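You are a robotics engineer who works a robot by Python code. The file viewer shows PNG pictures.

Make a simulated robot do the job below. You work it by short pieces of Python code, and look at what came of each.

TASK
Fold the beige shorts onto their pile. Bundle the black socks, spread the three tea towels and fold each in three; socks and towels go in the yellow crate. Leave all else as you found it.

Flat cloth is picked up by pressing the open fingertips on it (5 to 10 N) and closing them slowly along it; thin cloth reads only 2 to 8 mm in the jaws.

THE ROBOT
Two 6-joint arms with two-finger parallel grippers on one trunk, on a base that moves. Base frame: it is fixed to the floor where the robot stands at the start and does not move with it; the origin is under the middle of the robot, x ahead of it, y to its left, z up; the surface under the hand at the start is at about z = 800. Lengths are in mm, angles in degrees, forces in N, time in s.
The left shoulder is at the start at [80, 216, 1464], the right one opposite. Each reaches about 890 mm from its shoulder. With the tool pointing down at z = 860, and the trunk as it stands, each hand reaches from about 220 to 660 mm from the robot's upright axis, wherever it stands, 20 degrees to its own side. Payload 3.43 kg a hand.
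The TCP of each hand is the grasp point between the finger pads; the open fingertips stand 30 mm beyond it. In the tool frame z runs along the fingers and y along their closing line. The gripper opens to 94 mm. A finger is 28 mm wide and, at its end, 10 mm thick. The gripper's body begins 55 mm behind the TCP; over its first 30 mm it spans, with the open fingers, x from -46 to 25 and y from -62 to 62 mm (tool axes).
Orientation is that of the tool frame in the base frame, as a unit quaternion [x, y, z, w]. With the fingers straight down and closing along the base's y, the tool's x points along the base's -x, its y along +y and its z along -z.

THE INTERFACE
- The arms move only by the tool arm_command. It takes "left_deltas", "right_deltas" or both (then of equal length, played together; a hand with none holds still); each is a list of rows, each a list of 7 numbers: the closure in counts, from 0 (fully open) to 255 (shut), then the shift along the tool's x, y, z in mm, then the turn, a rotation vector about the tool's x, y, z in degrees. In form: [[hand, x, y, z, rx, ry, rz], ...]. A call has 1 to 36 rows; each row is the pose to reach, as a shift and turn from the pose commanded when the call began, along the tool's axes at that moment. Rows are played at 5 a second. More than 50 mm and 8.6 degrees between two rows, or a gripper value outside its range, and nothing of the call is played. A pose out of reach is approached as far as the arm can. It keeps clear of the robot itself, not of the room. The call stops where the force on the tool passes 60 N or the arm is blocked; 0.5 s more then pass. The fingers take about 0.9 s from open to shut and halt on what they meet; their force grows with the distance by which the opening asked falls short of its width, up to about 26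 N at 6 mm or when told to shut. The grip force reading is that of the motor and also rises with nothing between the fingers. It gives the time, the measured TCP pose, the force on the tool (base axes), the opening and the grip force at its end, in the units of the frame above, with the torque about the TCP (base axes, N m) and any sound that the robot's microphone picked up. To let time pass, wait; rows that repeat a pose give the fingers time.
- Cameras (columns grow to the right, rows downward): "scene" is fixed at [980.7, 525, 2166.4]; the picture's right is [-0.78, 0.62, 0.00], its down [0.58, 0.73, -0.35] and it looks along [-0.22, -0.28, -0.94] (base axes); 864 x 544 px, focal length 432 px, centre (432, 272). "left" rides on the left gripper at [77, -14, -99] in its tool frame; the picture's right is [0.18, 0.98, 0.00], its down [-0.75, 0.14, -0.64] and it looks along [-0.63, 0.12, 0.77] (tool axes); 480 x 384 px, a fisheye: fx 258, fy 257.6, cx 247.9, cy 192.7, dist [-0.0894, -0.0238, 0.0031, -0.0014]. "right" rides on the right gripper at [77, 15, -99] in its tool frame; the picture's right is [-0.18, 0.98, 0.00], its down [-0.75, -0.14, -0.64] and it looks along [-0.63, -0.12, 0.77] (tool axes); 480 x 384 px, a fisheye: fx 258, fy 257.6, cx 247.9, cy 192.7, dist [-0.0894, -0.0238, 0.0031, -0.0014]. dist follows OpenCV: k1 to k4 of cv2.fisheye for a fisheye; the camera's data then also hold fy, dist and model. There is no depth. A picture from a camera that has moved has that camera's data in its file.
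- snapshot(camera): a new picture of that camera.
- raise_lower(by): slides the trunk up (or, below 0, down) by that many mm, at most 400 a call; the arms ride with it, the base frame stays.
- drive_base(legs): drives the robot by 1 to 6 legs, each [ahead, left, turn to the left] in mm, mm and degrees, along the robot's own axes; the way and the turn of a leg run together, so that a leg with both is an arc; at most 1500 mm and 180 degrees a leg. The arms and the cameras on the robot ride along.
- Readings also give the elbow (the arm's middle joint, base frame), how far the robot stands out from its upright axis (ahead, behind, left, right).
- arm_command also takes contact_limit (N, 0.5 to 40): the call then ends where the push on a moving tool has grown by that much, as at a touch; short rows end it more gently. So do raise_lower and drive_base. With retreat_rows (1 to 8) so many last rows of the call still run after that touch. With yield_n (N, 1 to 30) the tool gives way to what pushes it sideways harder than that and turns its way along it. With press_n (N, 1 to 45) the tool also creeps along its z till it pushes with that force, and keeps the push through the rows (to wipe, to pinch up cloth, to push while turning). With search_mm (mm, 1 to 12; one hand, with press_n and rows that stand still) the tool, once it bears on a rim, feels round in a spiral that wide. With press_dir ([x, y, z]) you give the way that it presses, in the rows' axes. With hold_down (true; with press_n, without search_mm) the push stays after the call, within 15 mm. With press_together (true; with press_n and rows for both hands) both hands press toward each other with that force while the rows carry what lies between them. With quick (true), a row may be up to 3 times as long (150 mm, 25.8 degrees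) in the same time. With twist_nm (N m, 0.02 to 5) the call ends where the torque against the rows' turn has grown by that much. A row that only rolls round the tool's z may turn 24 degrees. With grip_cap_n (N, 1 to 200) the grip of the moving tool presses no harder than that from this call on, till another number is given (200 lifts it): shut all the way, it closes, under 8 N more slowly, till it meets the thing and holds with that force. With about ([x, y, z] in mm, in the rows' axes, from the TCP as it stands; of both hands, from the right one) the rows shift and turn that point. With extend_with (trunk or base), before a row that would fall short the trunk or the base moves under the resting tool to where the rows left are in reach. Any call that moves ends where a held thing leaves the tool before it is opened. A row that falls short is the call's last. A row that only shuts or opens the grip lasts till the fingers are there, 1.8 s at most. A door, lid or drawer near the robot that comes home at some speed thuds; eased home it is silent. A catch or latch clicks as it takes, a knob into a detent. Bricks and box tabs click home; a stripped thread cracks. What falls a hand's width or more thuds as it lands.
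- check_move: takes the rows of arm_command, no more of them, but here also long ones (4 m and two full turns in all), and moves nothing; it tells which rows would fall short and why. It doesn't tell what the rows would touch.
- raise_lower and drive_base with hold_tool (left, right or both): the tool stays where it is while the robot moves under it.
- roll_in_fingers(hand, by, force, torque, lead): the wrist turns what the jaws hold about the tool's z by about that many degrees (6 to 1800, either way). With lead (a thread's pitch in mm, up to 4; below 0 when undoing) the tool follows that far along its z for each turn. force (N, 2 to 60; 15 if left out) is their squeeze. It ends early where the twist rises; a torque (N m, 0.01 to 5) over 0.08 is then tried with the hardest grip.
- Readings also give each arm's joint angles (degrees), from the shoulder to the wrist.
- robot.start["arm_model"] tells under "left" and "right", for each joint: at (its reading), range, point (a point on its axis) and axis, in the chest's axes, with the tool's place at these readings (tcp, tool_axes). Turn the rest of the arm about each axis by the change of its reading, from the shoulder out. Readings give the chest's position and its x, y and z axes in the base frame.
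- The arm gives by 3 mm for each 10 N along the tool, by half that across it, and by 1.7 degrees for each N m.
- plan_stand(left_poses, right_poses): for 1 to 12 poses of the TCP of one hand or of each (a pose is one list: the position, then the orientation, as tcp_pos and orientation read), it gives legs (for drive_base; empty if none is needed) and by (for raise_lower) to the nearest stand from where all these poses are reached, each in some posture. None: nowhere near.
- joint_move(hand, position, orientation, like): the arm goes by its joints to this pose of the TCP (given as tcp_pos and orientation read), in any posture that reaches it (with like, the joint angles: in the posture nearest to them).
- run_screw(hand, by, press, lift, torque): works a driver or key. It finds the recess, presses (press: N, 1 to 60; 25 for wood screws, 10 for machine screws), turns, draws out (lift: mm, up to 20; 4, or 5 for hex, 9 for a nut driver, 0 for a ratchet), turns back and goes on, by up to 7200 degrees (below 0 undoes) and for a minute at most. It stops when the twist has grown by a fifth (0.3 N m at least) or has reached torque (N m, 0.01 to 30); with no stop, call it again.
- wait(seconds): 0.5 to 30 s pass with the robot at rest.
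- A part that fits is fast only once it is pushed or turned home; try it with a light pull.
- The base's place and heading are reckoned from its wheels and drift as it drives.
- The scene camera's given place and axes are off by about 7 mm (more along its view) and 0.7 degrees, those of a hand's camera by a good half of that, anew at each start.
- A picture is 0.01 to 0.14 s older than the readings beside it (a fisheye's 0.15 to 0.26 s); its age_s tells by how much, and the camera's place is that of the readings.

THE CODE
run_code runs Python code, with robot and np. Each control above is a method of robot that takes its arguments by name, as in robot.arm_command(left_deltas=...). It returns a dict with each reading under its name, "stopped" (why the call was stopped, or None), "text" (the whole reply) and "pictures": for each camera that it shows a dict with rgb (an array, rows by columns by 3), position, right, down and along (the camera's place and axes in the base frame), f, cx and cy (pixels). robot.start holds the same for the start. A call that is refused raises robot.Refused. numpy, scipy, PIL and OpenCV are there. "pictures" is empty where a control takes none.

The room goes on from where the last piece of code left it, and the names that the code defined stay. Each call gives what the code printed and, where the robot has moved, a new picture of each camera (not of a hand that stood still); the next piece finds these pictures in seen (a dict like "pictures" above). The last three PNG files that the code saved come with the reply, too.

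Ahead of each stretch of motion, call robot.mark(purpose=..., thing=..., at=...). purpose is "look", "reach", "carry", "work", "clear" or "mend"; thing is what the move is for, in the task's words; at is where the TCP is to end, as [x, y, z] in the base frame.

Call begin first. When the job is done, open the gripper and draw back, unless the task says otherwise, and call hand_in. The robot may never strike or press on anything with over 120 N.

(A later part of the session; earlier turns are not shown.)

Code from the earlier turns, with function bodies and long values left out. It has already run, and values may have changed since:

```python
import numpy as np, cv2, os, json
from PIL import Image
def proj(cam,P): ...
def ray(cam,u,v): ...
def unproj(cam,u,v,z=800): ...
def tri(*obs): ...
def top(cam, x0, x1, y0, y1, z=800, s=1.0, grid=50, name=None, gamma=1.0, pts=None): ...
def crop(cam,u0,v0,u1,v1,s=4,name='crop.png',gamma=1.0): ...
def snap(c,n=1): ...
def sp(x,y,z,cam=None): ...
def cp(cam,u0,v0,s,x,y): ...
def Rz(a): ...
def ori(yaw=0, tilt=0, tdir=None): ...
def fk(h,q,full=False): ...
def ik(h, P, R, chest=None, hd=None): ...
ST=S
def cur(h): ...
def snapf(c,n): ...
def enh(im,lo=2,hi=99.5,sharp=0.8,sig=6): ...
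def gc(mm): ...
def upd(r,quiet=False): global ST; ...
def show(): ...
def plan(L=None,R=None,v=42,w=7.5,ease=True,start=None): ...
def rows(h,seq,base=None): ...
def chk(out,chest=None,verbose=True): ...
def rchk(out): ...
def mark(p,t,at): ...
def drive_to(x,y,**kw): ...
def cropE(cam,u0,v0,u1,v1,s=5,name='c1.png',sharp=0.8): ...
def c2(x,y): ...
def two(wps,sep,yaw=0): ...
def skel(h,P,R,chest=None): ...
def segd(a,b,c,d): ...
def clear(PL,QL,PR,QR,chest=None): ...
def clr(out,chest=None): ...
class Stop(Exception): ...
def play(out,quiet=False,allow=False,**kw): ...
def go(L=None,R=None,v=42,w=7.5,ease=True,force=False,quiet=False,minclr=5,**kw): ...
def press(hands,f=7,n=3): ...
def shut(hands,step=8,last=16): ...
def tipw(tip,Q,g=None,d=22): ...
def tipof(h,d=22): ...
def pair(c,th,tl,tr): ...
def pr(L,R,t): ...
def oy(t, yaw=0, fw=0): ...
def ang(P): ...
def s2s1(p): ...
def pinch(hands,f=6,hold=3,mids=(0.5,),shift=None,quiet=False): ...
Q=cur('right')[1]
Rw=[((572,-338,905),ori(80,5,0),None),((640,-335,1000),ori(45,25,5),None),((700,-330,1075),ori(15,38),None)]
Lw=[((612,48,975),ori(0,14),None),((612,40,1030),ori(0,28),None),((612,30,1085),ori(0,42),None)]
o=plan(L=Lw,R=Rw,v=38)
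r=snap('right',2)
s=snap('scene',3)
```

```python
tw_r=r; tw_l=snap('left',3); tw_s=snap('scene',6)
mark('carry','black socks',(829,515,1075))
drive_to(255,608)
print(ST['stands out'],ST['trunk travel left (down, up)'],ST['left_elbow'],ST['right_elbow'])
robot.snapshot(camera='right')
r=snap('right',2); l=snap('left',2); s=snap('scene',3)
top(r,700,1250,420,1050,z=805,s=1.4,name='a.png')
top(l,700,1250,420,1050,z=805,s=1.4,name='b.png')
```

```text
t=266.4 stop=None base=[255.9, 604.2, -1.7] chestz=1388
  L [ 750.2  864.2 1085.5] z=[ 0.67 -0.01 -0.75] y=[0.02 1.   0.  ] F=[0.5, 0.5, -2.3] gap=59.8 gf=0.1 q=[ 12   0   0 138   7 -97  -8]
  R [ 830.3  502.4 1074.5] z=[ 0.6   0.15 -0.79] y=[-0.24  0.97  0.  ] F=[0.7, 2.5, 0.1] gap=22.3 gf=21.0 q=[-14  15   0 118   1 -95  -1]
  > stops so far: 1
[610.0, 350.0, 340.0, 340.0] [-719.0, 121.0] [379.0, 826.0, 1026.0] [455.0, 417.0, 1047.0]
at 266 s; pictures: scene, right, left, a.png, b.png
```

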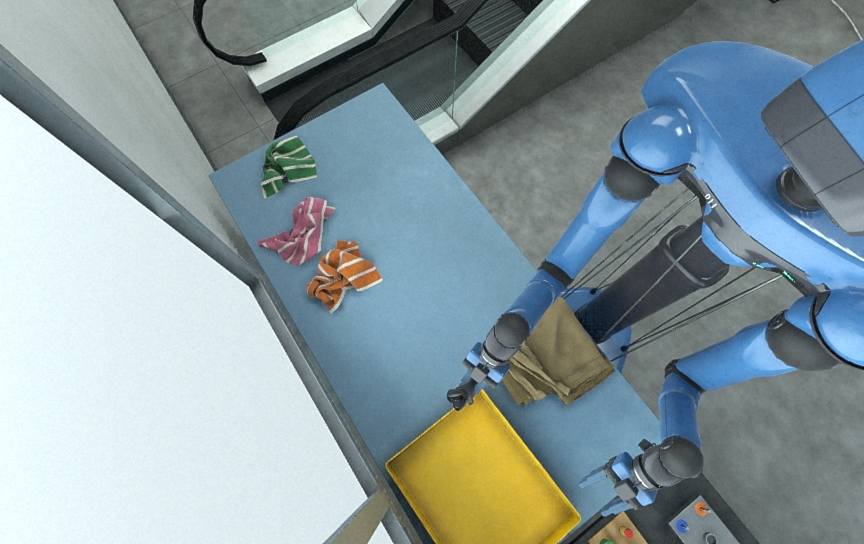

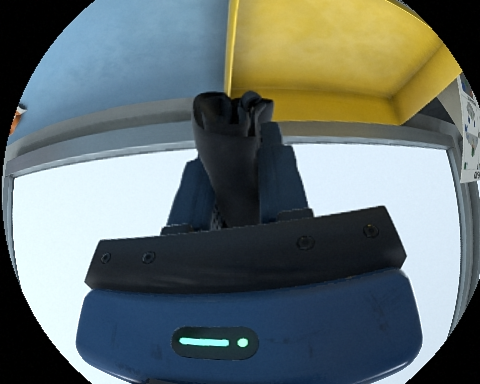

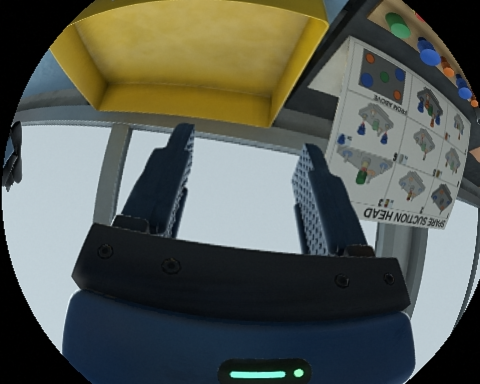

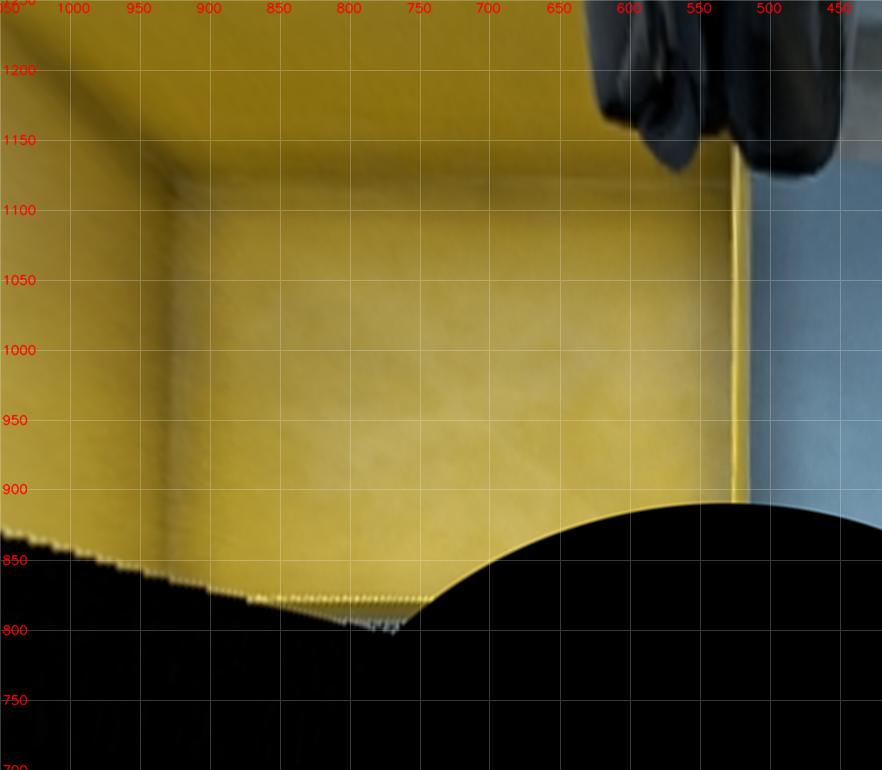

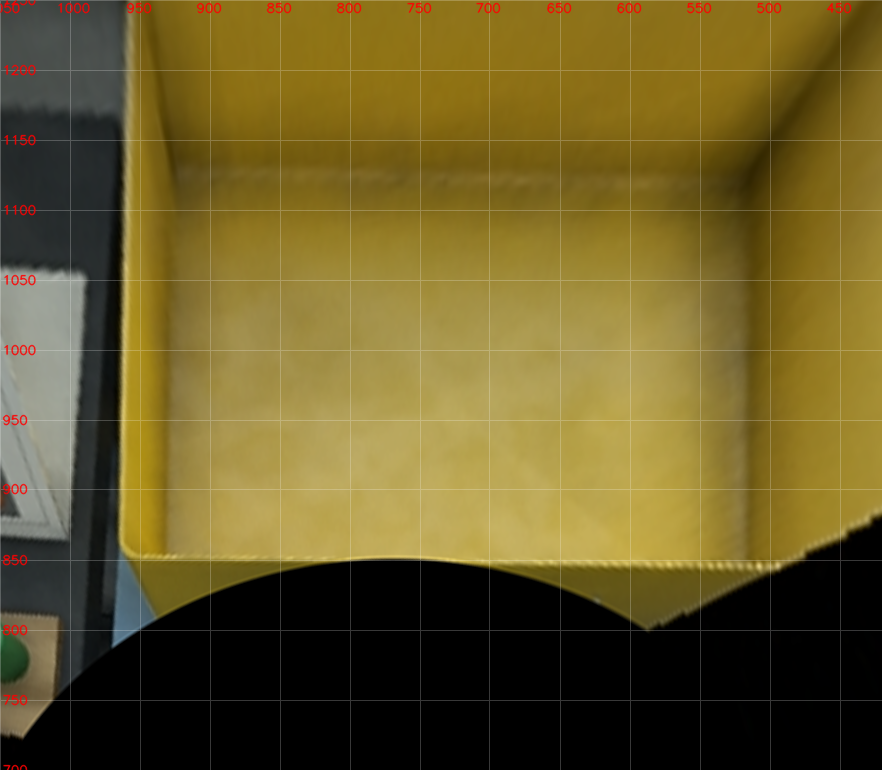

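```python
tg=np.array([1030,595,955.]); Q=ori(14,38)
print(ik('right',tg,Q))
mark('carry','black socks',(1030,595,855))
go(R=[((950,562,1025),Q,None),(tg,Q,None)],v=40,quiet=True)
upd(robot.raise_lower(by=-100))
robot.snapshot(camera='right')
r=snap('right',2); s=snap('scene',3)
cropE(s,370,360,600,544,4,'a.png')
```

```text
{'q1': -19, 'q2': 46, 'q4': 42, 'roll': 2, 'pitch': -50, 'spin': -4, 'D': 662, 'ok': True}
t=270.4 stop=None base=[256.0, 604.6, -1.7] chestz=1288
  L [750.1 865.8 985.4] z=[ 0.67 -0.01 -0.75] y=[0.02 1.   0.  ] F=[0.6, 0.8, -0.6] gap=59.8 gf=0.0 q=[ 12   0   0 138   8 -97  -8]
  R [1030.2  596.1  855.8] z=[ 0.6   0.15 -0.79] y=[-0.24  0.97 -0.  ] F=[1.8, 1.4, 0.1] gap=22.3 gf=21.3 q=[-19  46   0  42  -2 -50   4]
  > stops so far: 1
at 270 s; pictures: scene, right, left, a.png
```

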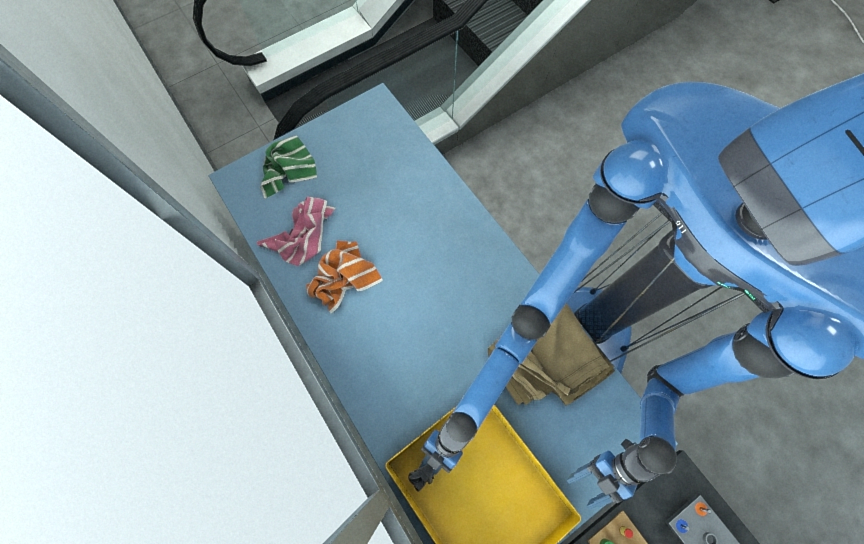

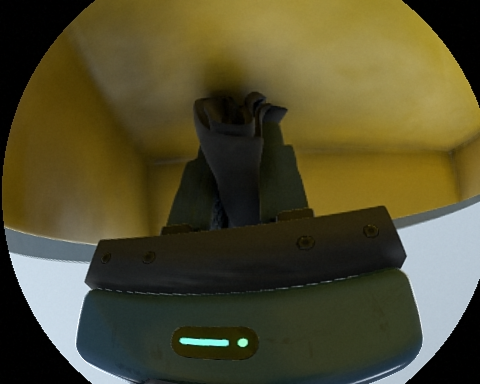

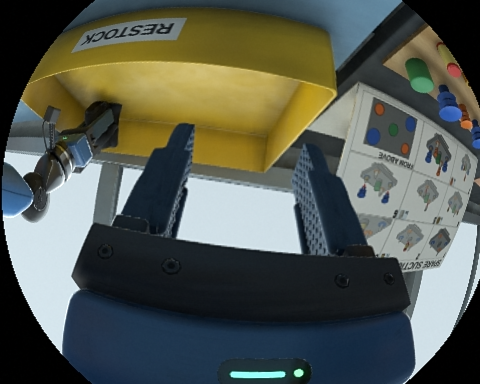

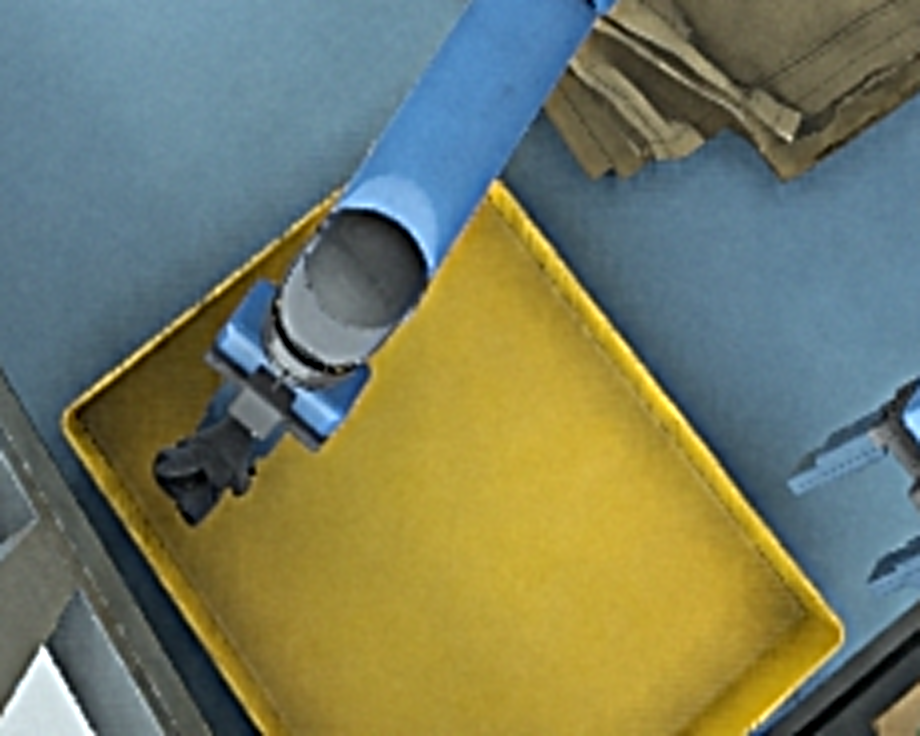

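```python
Q=cur('right')[1]
mark('clear','black socks',(900,560,985))
go(R=[((1031,601,847),Q,None),((1031,602,845),Q,50),((1029,602,850),Q,70),((1000,597,905),Q,70),((930,575,985),Q,70)],v=[14,14,14,30,40],ease=False)
robot.snapshot(camera='right')
r=snap('right',2); s=snap('scene',3)
cropE(s,370,410,500,544,6,'a.png')
Image.fromarray(cv2.resize((255*(r['rgb']/255.)**0.6).astype(np.uint8),None,fx=2,fy=2,interpolation=cv2.INTER_CUBIC)).save('c.png')
```

```text
t=273.7 stop=None base=[256.0, 604.6, -1.7] chestz=1288
  L [750.1 865.8 985.3] z=[ 0.67 -0.01 -0.75] y=[0.02 1.   0.  ] F=[0.6, 0.3, -1.2] gap=59.8 gf=0.1 q=[ 12   0   0 138   8 -97  -8]
  R [929.4 575.  984.4] z=[ 0.6   0.14 -0.79] y=[-0.24  0.97 -0.  ] F=[1.1, 0.4, 0.9] gap=69.4 gf=0.0 q=[-20  31   0  94  -3 -87   4]
  > right joints allow a turn about the tool's z of: [160.0, -170.0] | stops so far: 1
at 274 s; pictures: scene, right, a.png, c.png
```

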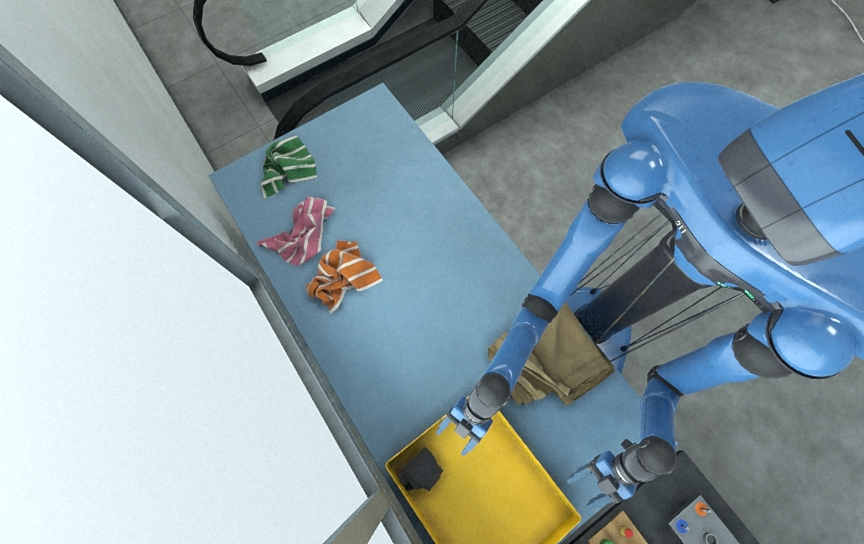

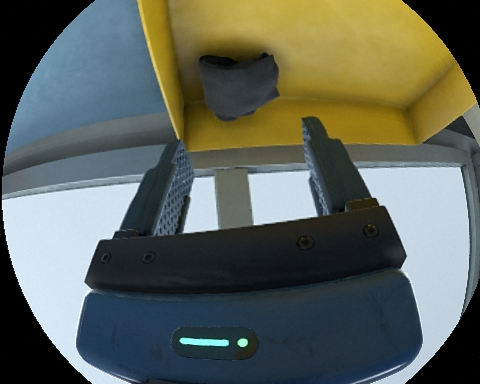

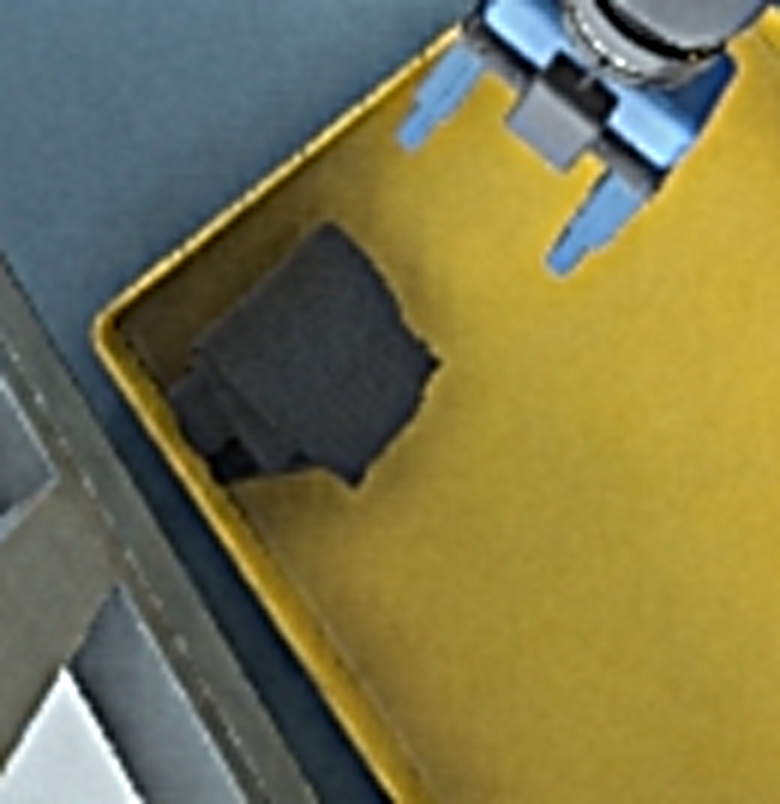

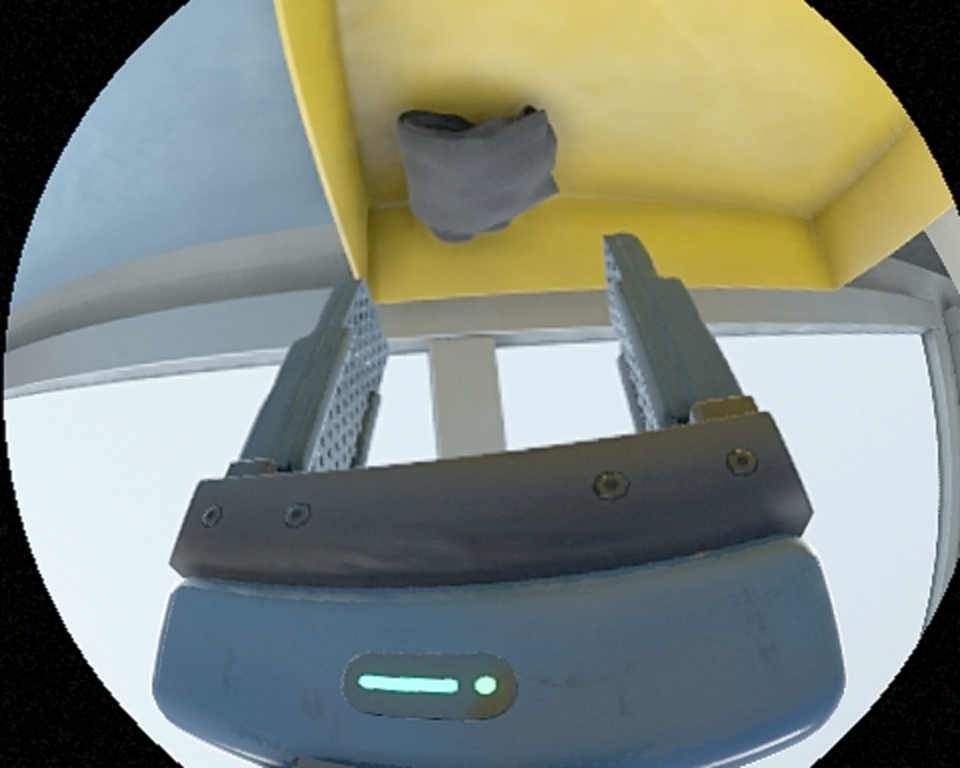

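```python
sk=top(s,950,1150,500,700,z=825,s=2,grid=50)
s2=snap('scene',10)
im=top(s2,690,1100,-680,80,z=810,s=1.9,grid=50)
Image.fromarray(enh(im.astype(np.float32),0.3,99.8,0.6,4)).save('a.png')
cropE(tw_l,60,10,290,130,6,'b.png',0.6)
cropE(tw_r,30,0,430,130,3,'c.png',0.6)
```

```text
at 274 s; pictures: a.png, b.png, c.png
```

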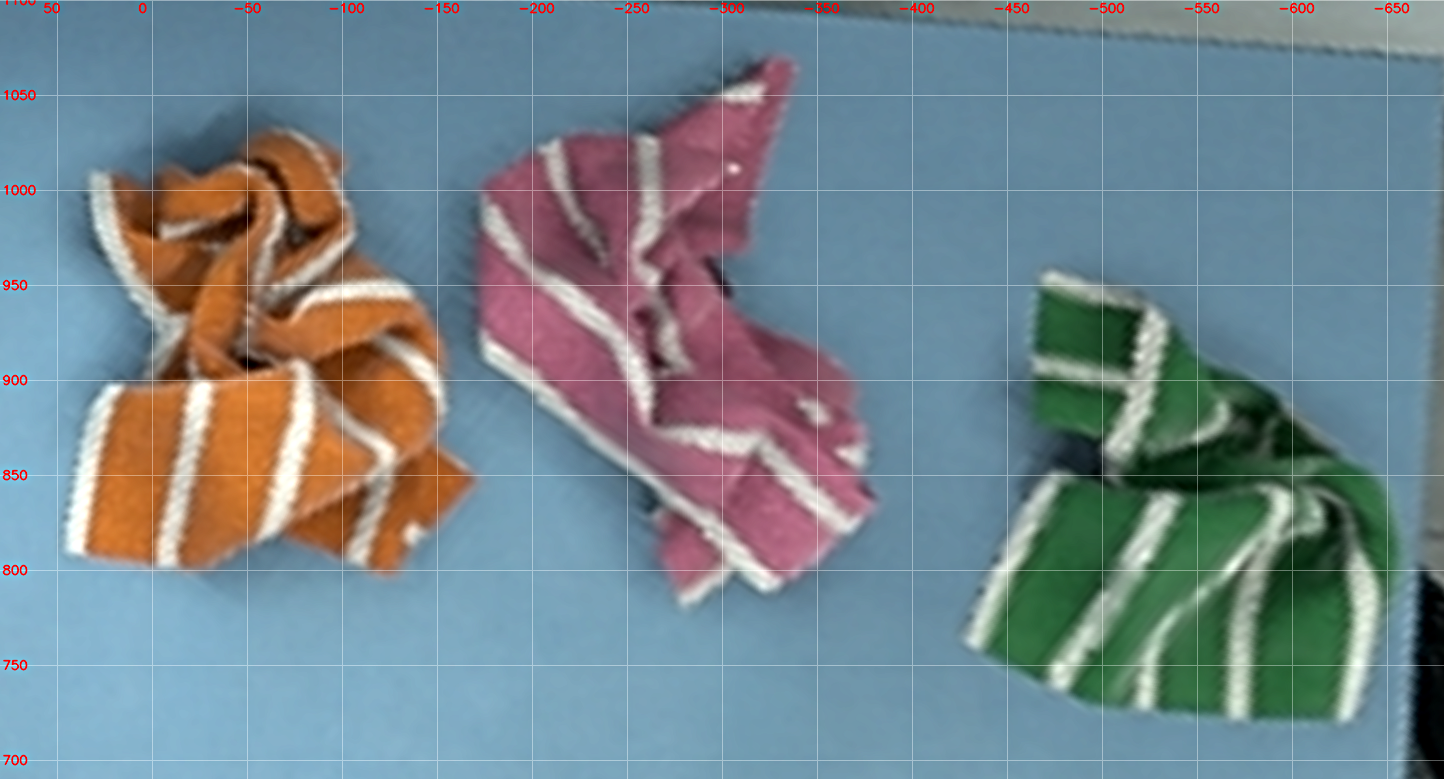

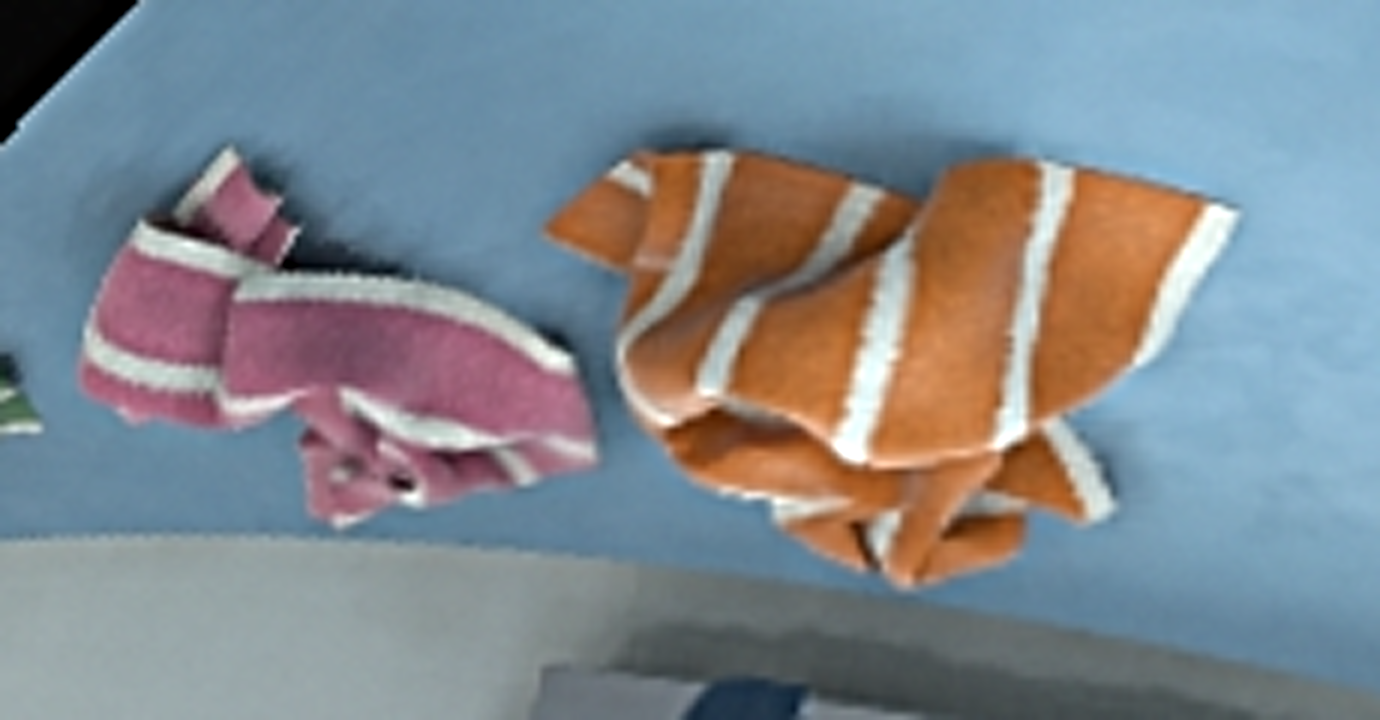

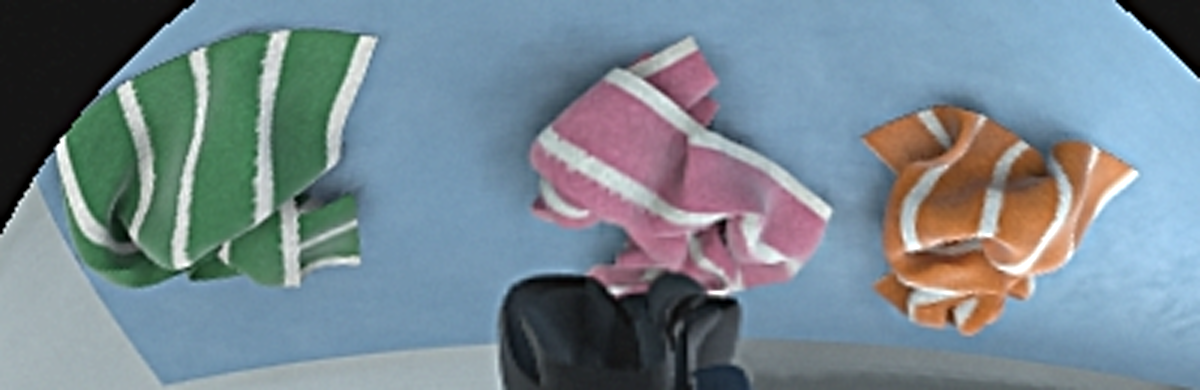

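```python
def tab(T,items,h='right',yrel=-135,yaw=90):
    for x,z,lean in items:
        k=ik(h,(x,yrel,z),ori(yaw,lean,0),np.array([0,0,T]),0)
        print(T,(x,z,lean),{a:k[a] for a in('q1','q2','q4','pitch','spin','D','ok')})
items=[(640,833,8),(690,1150,45),(690,1200,50),(600,1200,55),(500,1000,35),(330,835,25),(330,833,8),(420,910,5),(530,840,-20),(630,833,-8),(530,915,0),(430,840,20)]
for T in (1320,1360,1400): tab(T,items)
```

```text
1320 (640, 833, 8) {'q1': -9, 'q2': 31, 'q4': 67, 'pitch': -90, 'spin': 81, 'D': 608, 'ok': True}
1320 (690, 1150, 45) {'q1': -10, 'q2': 39, 'q4': 105, 'pitch': -99, 'spin': 84, 'D': 473, 'ok': True}
1320 (690, 1200, 50) {'q1': -10, 'q2': 42, 'q4': 108, 'pitch': -100, 'spin': 85, 'D': 461, 'ok': True}
1320 (600, 1200, 55) {'q1': -13, 'q2': 31, 'q4': 129, 'pitch': -106, 'spin': 86, 'D': 362, 'ok': True}
1320 (500, 1000, 35) {'q1': -15, 'q2': 5, 'q4': 132, 'pitch': -102, 'spin': 80, 'D': 348, 'ok': True}
1320 (330, 835, 25) {'q1': -26, 'q2': -28, 'q4': 131, 'pitch': -81, 'spin': 64, 'D': 351, 'ok': True}
1320 (330, 833, 8) {'q1': -20, 'q2': -18, 'q4': 128, 'pitch': -102, 'spin': 71, 'D': 369, 'ok': True}
1320 (420, 910, 5) {'q1': -14, 'q2': 2, 'q4': 123, 'pitch': -121, 'spin': 77, 'D': 391, 'ok': False}
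1320 (530, 840, -20) {'q1': -9, 'q2': 29, 'q4': 70, 'pitch': -119, 'spin': 80, 'D': 600, 'ok': False}
1320 (630, 833, -8) {'q1': -8, 'q2': 41, 'q4': 49, 'pitch': -98, 'spin': 82, 'D': 650, 'ok': True}
1320 (530, 915, 0) {'q1': -10, 'q2': 21, 'q4': 99, 'pitch': -120, 'spin': 80, 'D': 499, 'ok': False}
1320 (430, 840, 20) {'q1': -16, 'q2': -9, 'q4': 119, 'pitch': -91, 'spin': 75, 'D': 409, 'ok': True}
1360 (640, 833, 8) {'q1': -9, 'q2': 31, 'q4': 59, 'pitch': -83, 'spin': 81, 'D': 628, 'ok': True}
1360 (690, 1150, 45) {'q1': -10, 'q2': 34, 'q4': 104, 'pitch': -94, 'spin': 83, 'D': 477, 'ok': True}
1360 (690, 1200, 50) {'q1': -10, 'q2': 37, 'q4': 108, 'pitch': -95, 'spin': 84, 'D': 461, 'ok': True}
1360 (600, 1200, 55) {'q1': -13, 'q2': 25, 'q4': 129, 'pitch': -99, 'spin': 84, 'D': 364, 'ok': True}
1360 (500, 1000, 35) {'q1': -15, 'q2': 1, 'q4': 128, 'pitch': -95, 'spin': 78, 'D': 368, 'ok': True}
1360 (330, 835, 25) {'q1': -26, 'q2': -28, 'q4': 124, 'pitch': -74, 'spin': 63, 'D': 385, 'ok': True}
1360 (330, 833, 8) {'q1': -20, 'q2': -19, 'q4': 121, 'pitch': -95, 'spin': 70, 'D': 401, 'ok': True}
1360 (420, 910, 5) {'q1': -14, 'q2': 0, 'q4': 118, 'pitch': -113, 'spin': 77, 'D': 413, 'ok': True}
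1360 (530, 840, -20) {'q1': -9, 'q2': 29, 'q4': 63, 'pitch': -111, 'spin': 81, 'D': 620, 'ok': True}
1360 (630, 833, -8) {'q1': -8, 'q2': 44, 'q4': 37, 'pitch': -89, 'spin': 82, 'D': 668, 'ok': True}
1360 (530, 915, 0) {'q1': -10, 'q2': 19, 'q4': 95, 'pitch': -113, 'spin': 80, 'D': 517, 'ok': True}
1360 (430, 840, 20) {'q1': -16, 'q2': -10, 'q4': 113, 'pitch': -84, 'spin': 74, 'D': 438, 'ok': True}
1400 (640, 833, 8) {'q1': -9, 'q2': 33, 'q4': 49, 'pitch': -74, 'spin': 81, 'D': 650, 'ok': True}
1400 (690, 1150, 45) {'q1': -10, 'q2': 30, 'q4': 103, 'pitch': -88, 'spin': 83, 'D': 484, 'ok': True}
1400 (690, 1200, 50) {'q1': -10, 'q2': 32, 'q4': 107, 'pitch': -90, 'spin': 83, 'D': 466, 'ok': True}
1400 (600, 1200, 55) {'q1': -13, 'q2': 20, 'q4': 127, 'pitch': -93, 'spin': 83, 'D': 371, 'ok': True}
1400 (500, 1000, 35) {'q1': -15, 'q2': -2, 'q4': 123, 'pitch': -87, 'spin': 77, 'D': 390, 'ok': True}
1400 (330, 835, 25) {'q1': -26, 'q2': -28, 'q4': 117, 'pitch': -67, 'spin': 61, 'D': 421, 'ok': True}
1400 (330, 833, 8) {'q1': -20, 'q2': -19, 'q4': 114, 'pitch': -87, 'spin': 70, 'D': 434, 'ok': True}
1400 (420, 910, 5) {'q1': -14, 'q2': -2, 'q4': 113, 'pitch': -106, 'spin': 76, 'D': 438, 'ok': True}
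1400 (530, 840, -20) {'q1': -9, 'q2': 30, 'q4': 53, 'pitch': -103, 'spin': 81, 'D': 642, 'ok': True}
1400 (630, 833, -8) {'q1': -8, 'q2': 52, 'q4': 12, 'pitch': -73, 'spin': 82, 'D': 689, 'ok': False}
1400 (530, 915, 0) {'q1': -10, 'q2': 17, 'q4': 89, 'pitch': -107, 'spin': 80, 'D': 536, 'ok': True}
1400 (430, 840, 20) {'q1': -16, 'q2': -10, 'q4': 106, 'pitch': -77, 'spin': 74, 'D': 469, 'ok': True}
at 274 s; pictures: none, as the robot has not moved
```

```python
mark('reach','orange tea towel',(880,-90,1085))
upd(robot.raise_lower(by=100),True)
drive_to(208,-55)
robot.snapshot(camera='right')
r=snap('right',2); l=snap('left',2); s=snap('scene',3)
a=top(r,740,1120,-400,120,z=803,s=1.4); b=top(l,740,1120,-400,120,z=803,s=1.4); c=top(s2,740,1120,-400,120,z=803,s=1.4)
Image.fromarray(np.vstack([np.hstack([b,a]),np.hstack([c,c*0])])).save('a.png')
```

```text
t=279.8 stop=None base=[218.3, -35.7, 0.5] chestz=1388
  L [ 705.1  240.1 1084.5] z=[ 0.67  0.01 -0.75] y=[-0.01  1.   -0.  ] F=[1.4, 1.0, -1.2] gap=59.8 gf=0.1 q=[ 12   0   0 138   7 -97  -8]
  R [ 893.6  -44.8 1084. ] z=[ 0.59  0.16 -0.79] y=[-0.27  0.96 -0.  ] F=[0.4, 0.2, 0.8] gap=69.4 gf=0.2 q=[-20  31   0  94  -3 -87   4]
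  > stops so far: 1
at 280 s; pictures: scene, right, left, a.png
```

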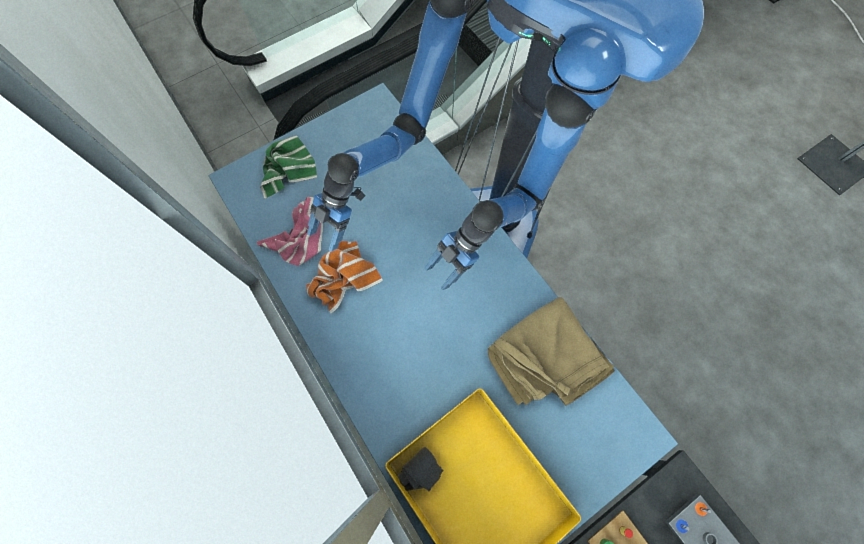

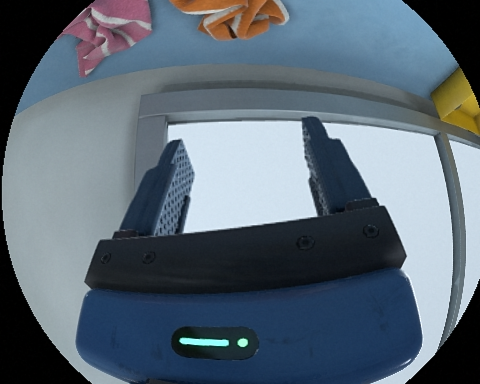

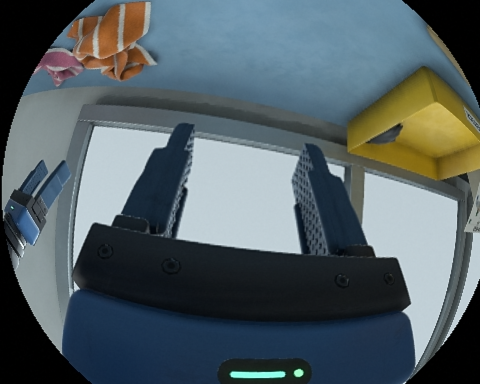

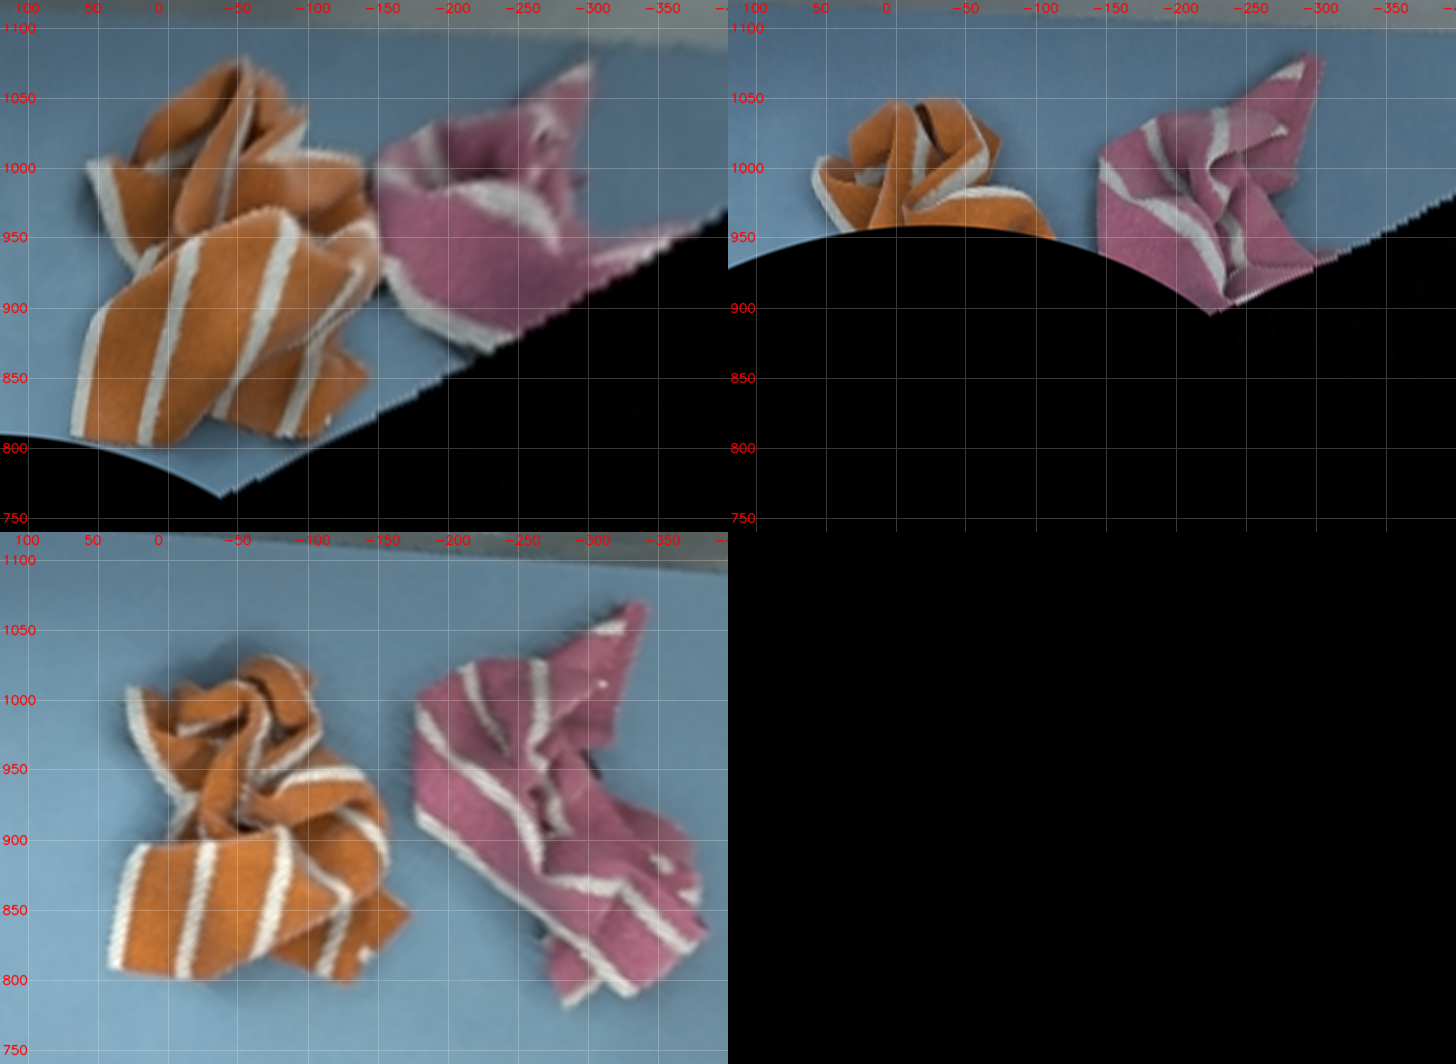

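```python
QL=ori(-92,10,0); QR=ori(135,10,40)
Lw=[((760,150,1010),ori(-45,25,0),50),((806,54,905),QL,38)]
Rw=[((860,-90,1020),ori(70,26,10),55),((830,-135,915),QR,38)]
o=plan(L=Lw,R=Rw); print(len(o['right']),chk(o),clr(o))
mark('reach','orange tea towel',Lw[-1][0])
go(L=Lw,R=Rw)
def look(n=2):
    robot.snapshot(camera='right'); return snap('left',n),snap('right',n),snap('scene',n+1)
def big(c,name,g=0.85): Image.fromarray(cv2.resize((255*(c['rgb']/255.)**g).astype(np.uint8),None,fx=2,fy=2,interpolation=cv2.INTER_CUBIC)).save(name)
l,r,s=look()
a=top(l,740,960,-60,140,z=802,s=3,grid=20); b=top(r,740,960,-220,-20,z=802,s=3,grid=20)
Image.fromarray(np.hstack([a,b])).save('a.png'); big(l,'b.png'); big(r,'c.png')
```

```text
18 True ((83, 'body', 'body'), 17)
t=284.7 stop=None base=[218.3, -36.2, 0.4] chestz=1388
  L [806.   52.1 905.8] z=[ 0.17  0.   -0.99] y=[ 0.98 -0.04  0.17] F=[-0.2, 2.3, -1.6] gap=36.9 gf=0.0 q=[-15  22   0  82  -3 -95 -78]
  R [ 829.8 -135.5  914.8] z=[ 0.13  0.12 -0.98] y=[-0.7  -0.7  -0.18] F=[0.5, 0.5, -0.2] gap=37.6 gf=0.2 q=[ -10   26    0   77    5  -95 -124]
  > left joints allow a turn about the tool's z of: [90.0, -250.0] | right joints allow a turn about the tool's z of: [290.0, -40.0] | stops so far: 1
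at 285 s; pictures: scene, right, left, a.png, b.png, c.png
```

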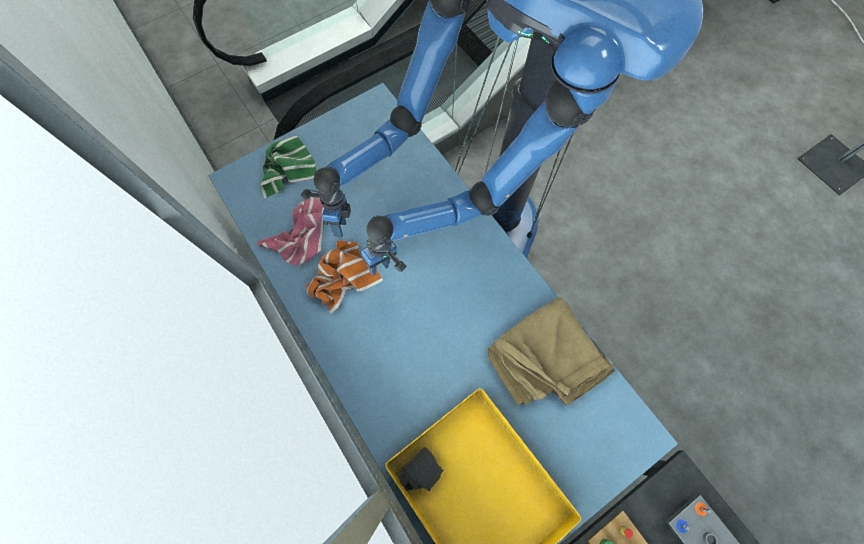

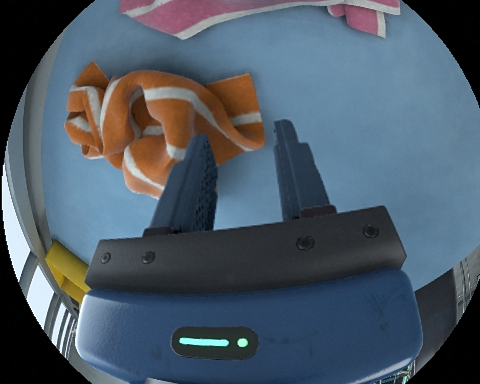

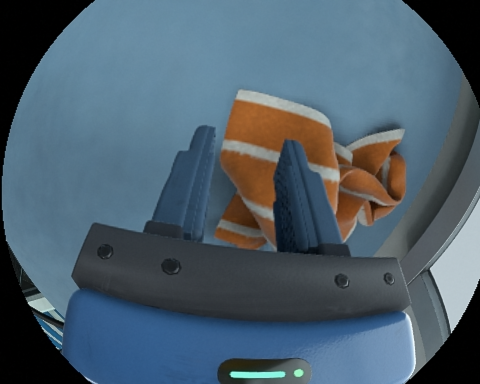

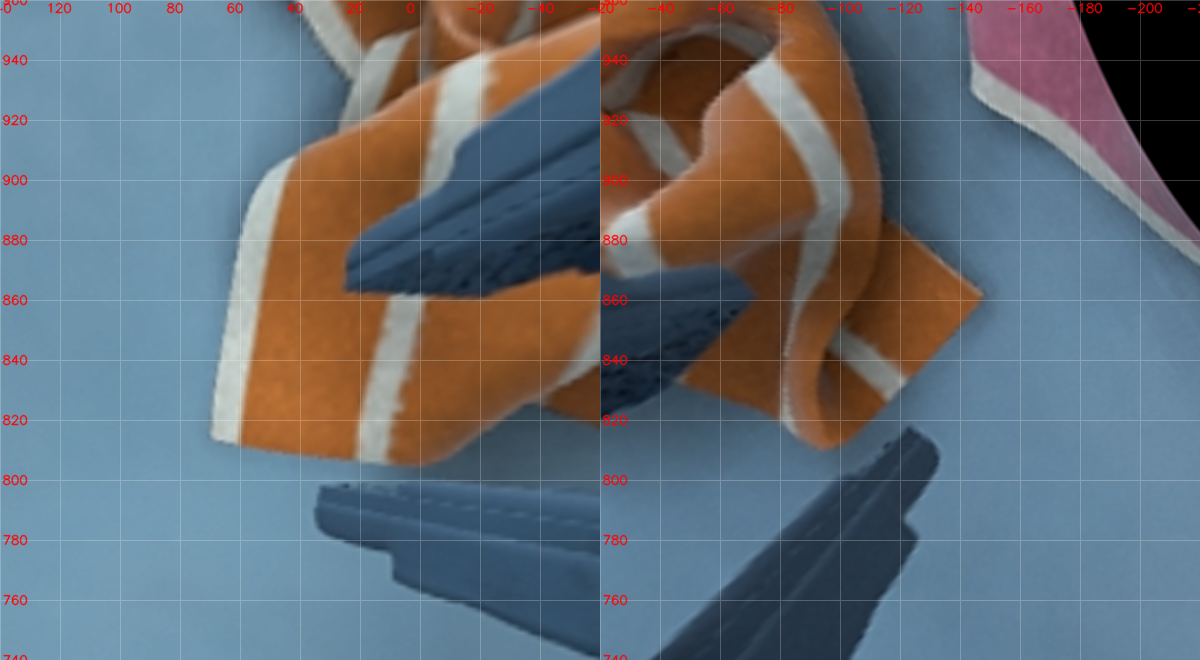

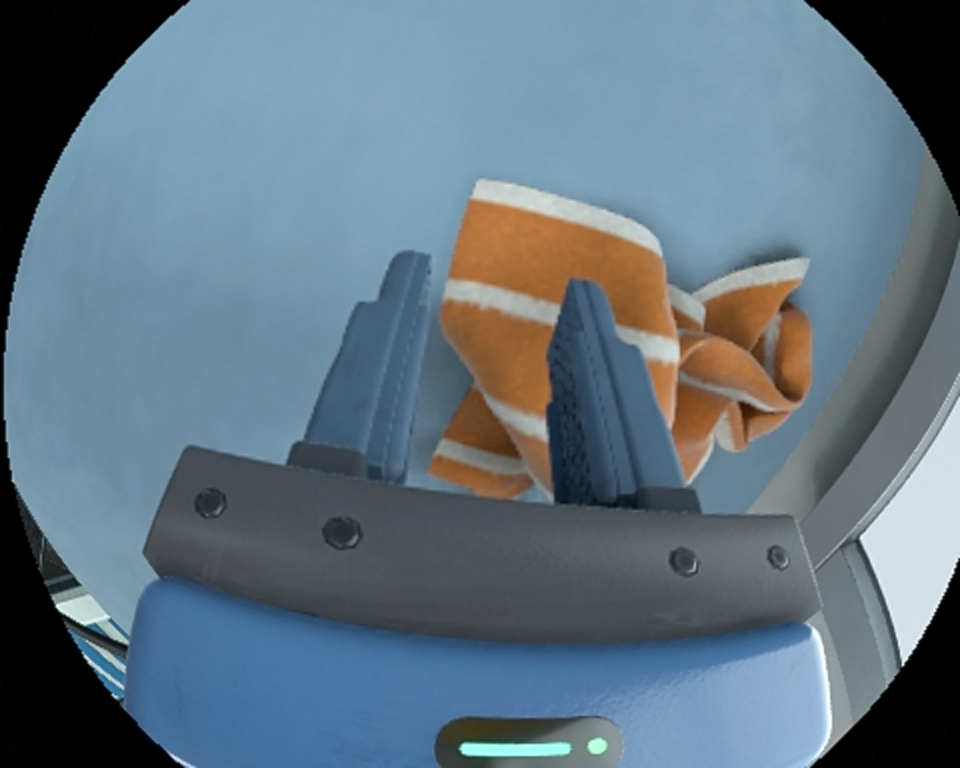

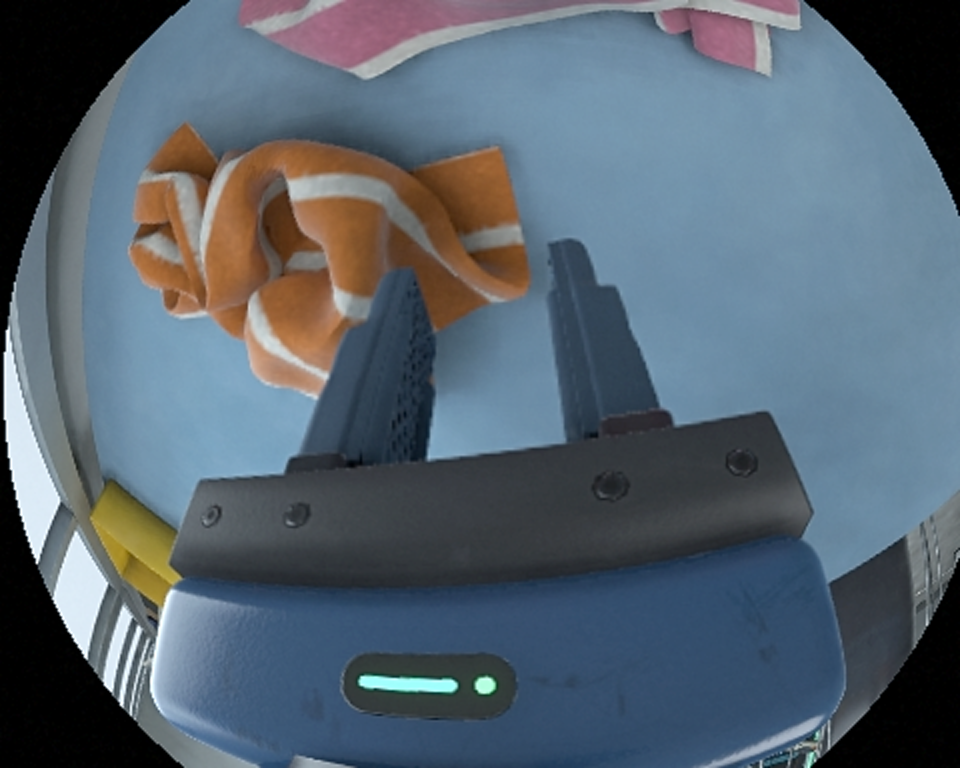

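```python
def tipsdraw(c,h,name=None,box=(150,90,350,220),s=4):
    P,Q=cur(h); g=ST[h+'_finger_gap']/2
    u0,v0,u1,v1=box
    im=cv2.resize((255*(c['rgb'][v0:v1,u0:u1]/255.)**0.6).astype(np.uint8),None,fx=s,fy=s,interpolation=cv2.INTER_CUBIC)
    for sg in(1,-1):
        for x in(-14,-8,8,14):
            for yy in (g,g+10):
                uv=proj(c,P+Q@np.array([x,sg*yy,30.]))
                cv2.circle(im,(int((uv[0]-u0+.5)*s),int((uv[1]-v0+.5)*s)),3,(255,0,0) if abs(x)==14 else (255,255,0),-1)
    return im
Image.fromarray(np.vstack([tipsdraw(l,'left'),tipsdraw(r,'right')])).save('a.png')
```

```text
at 285 s; pictures: a.png
```

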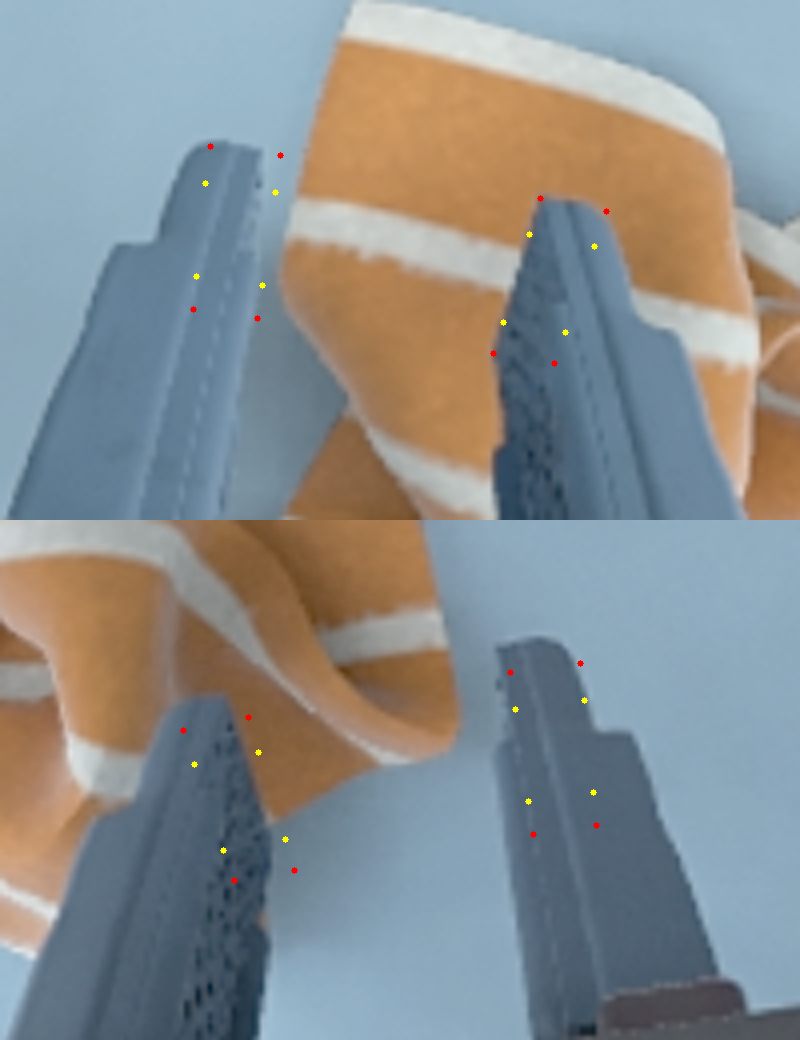

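```python
_snap0=snap
COR={'left':(1.4,0.3),'right':(2.2,3.5)}
def fixcam(p,c):
    p=dict(p)
    if c in COR: p['position']=(np.array(p['position'])+COR[c][0]*np.array(p['right'])+COR[c][1]*np.array(p['down'])).tolist()
    return p
def snap(c,n=1): return fixcam(_snap0(c,n),c)
l,r,s=look()
a=top(l,780,900,0,120,z=802,s=5,grid=10); b=top(r,790,910,-180,-60,z=802,s=5,grid=10)
Image.fromarray(np.hstack([a,b])).save('a.png')
Image.fromarray(np.vstack([tipsdraw(l,'left'),tipsdraw(r,'right')])).save('b.png')
```

```text
at 285 s; pictures: a.png, b.png
```

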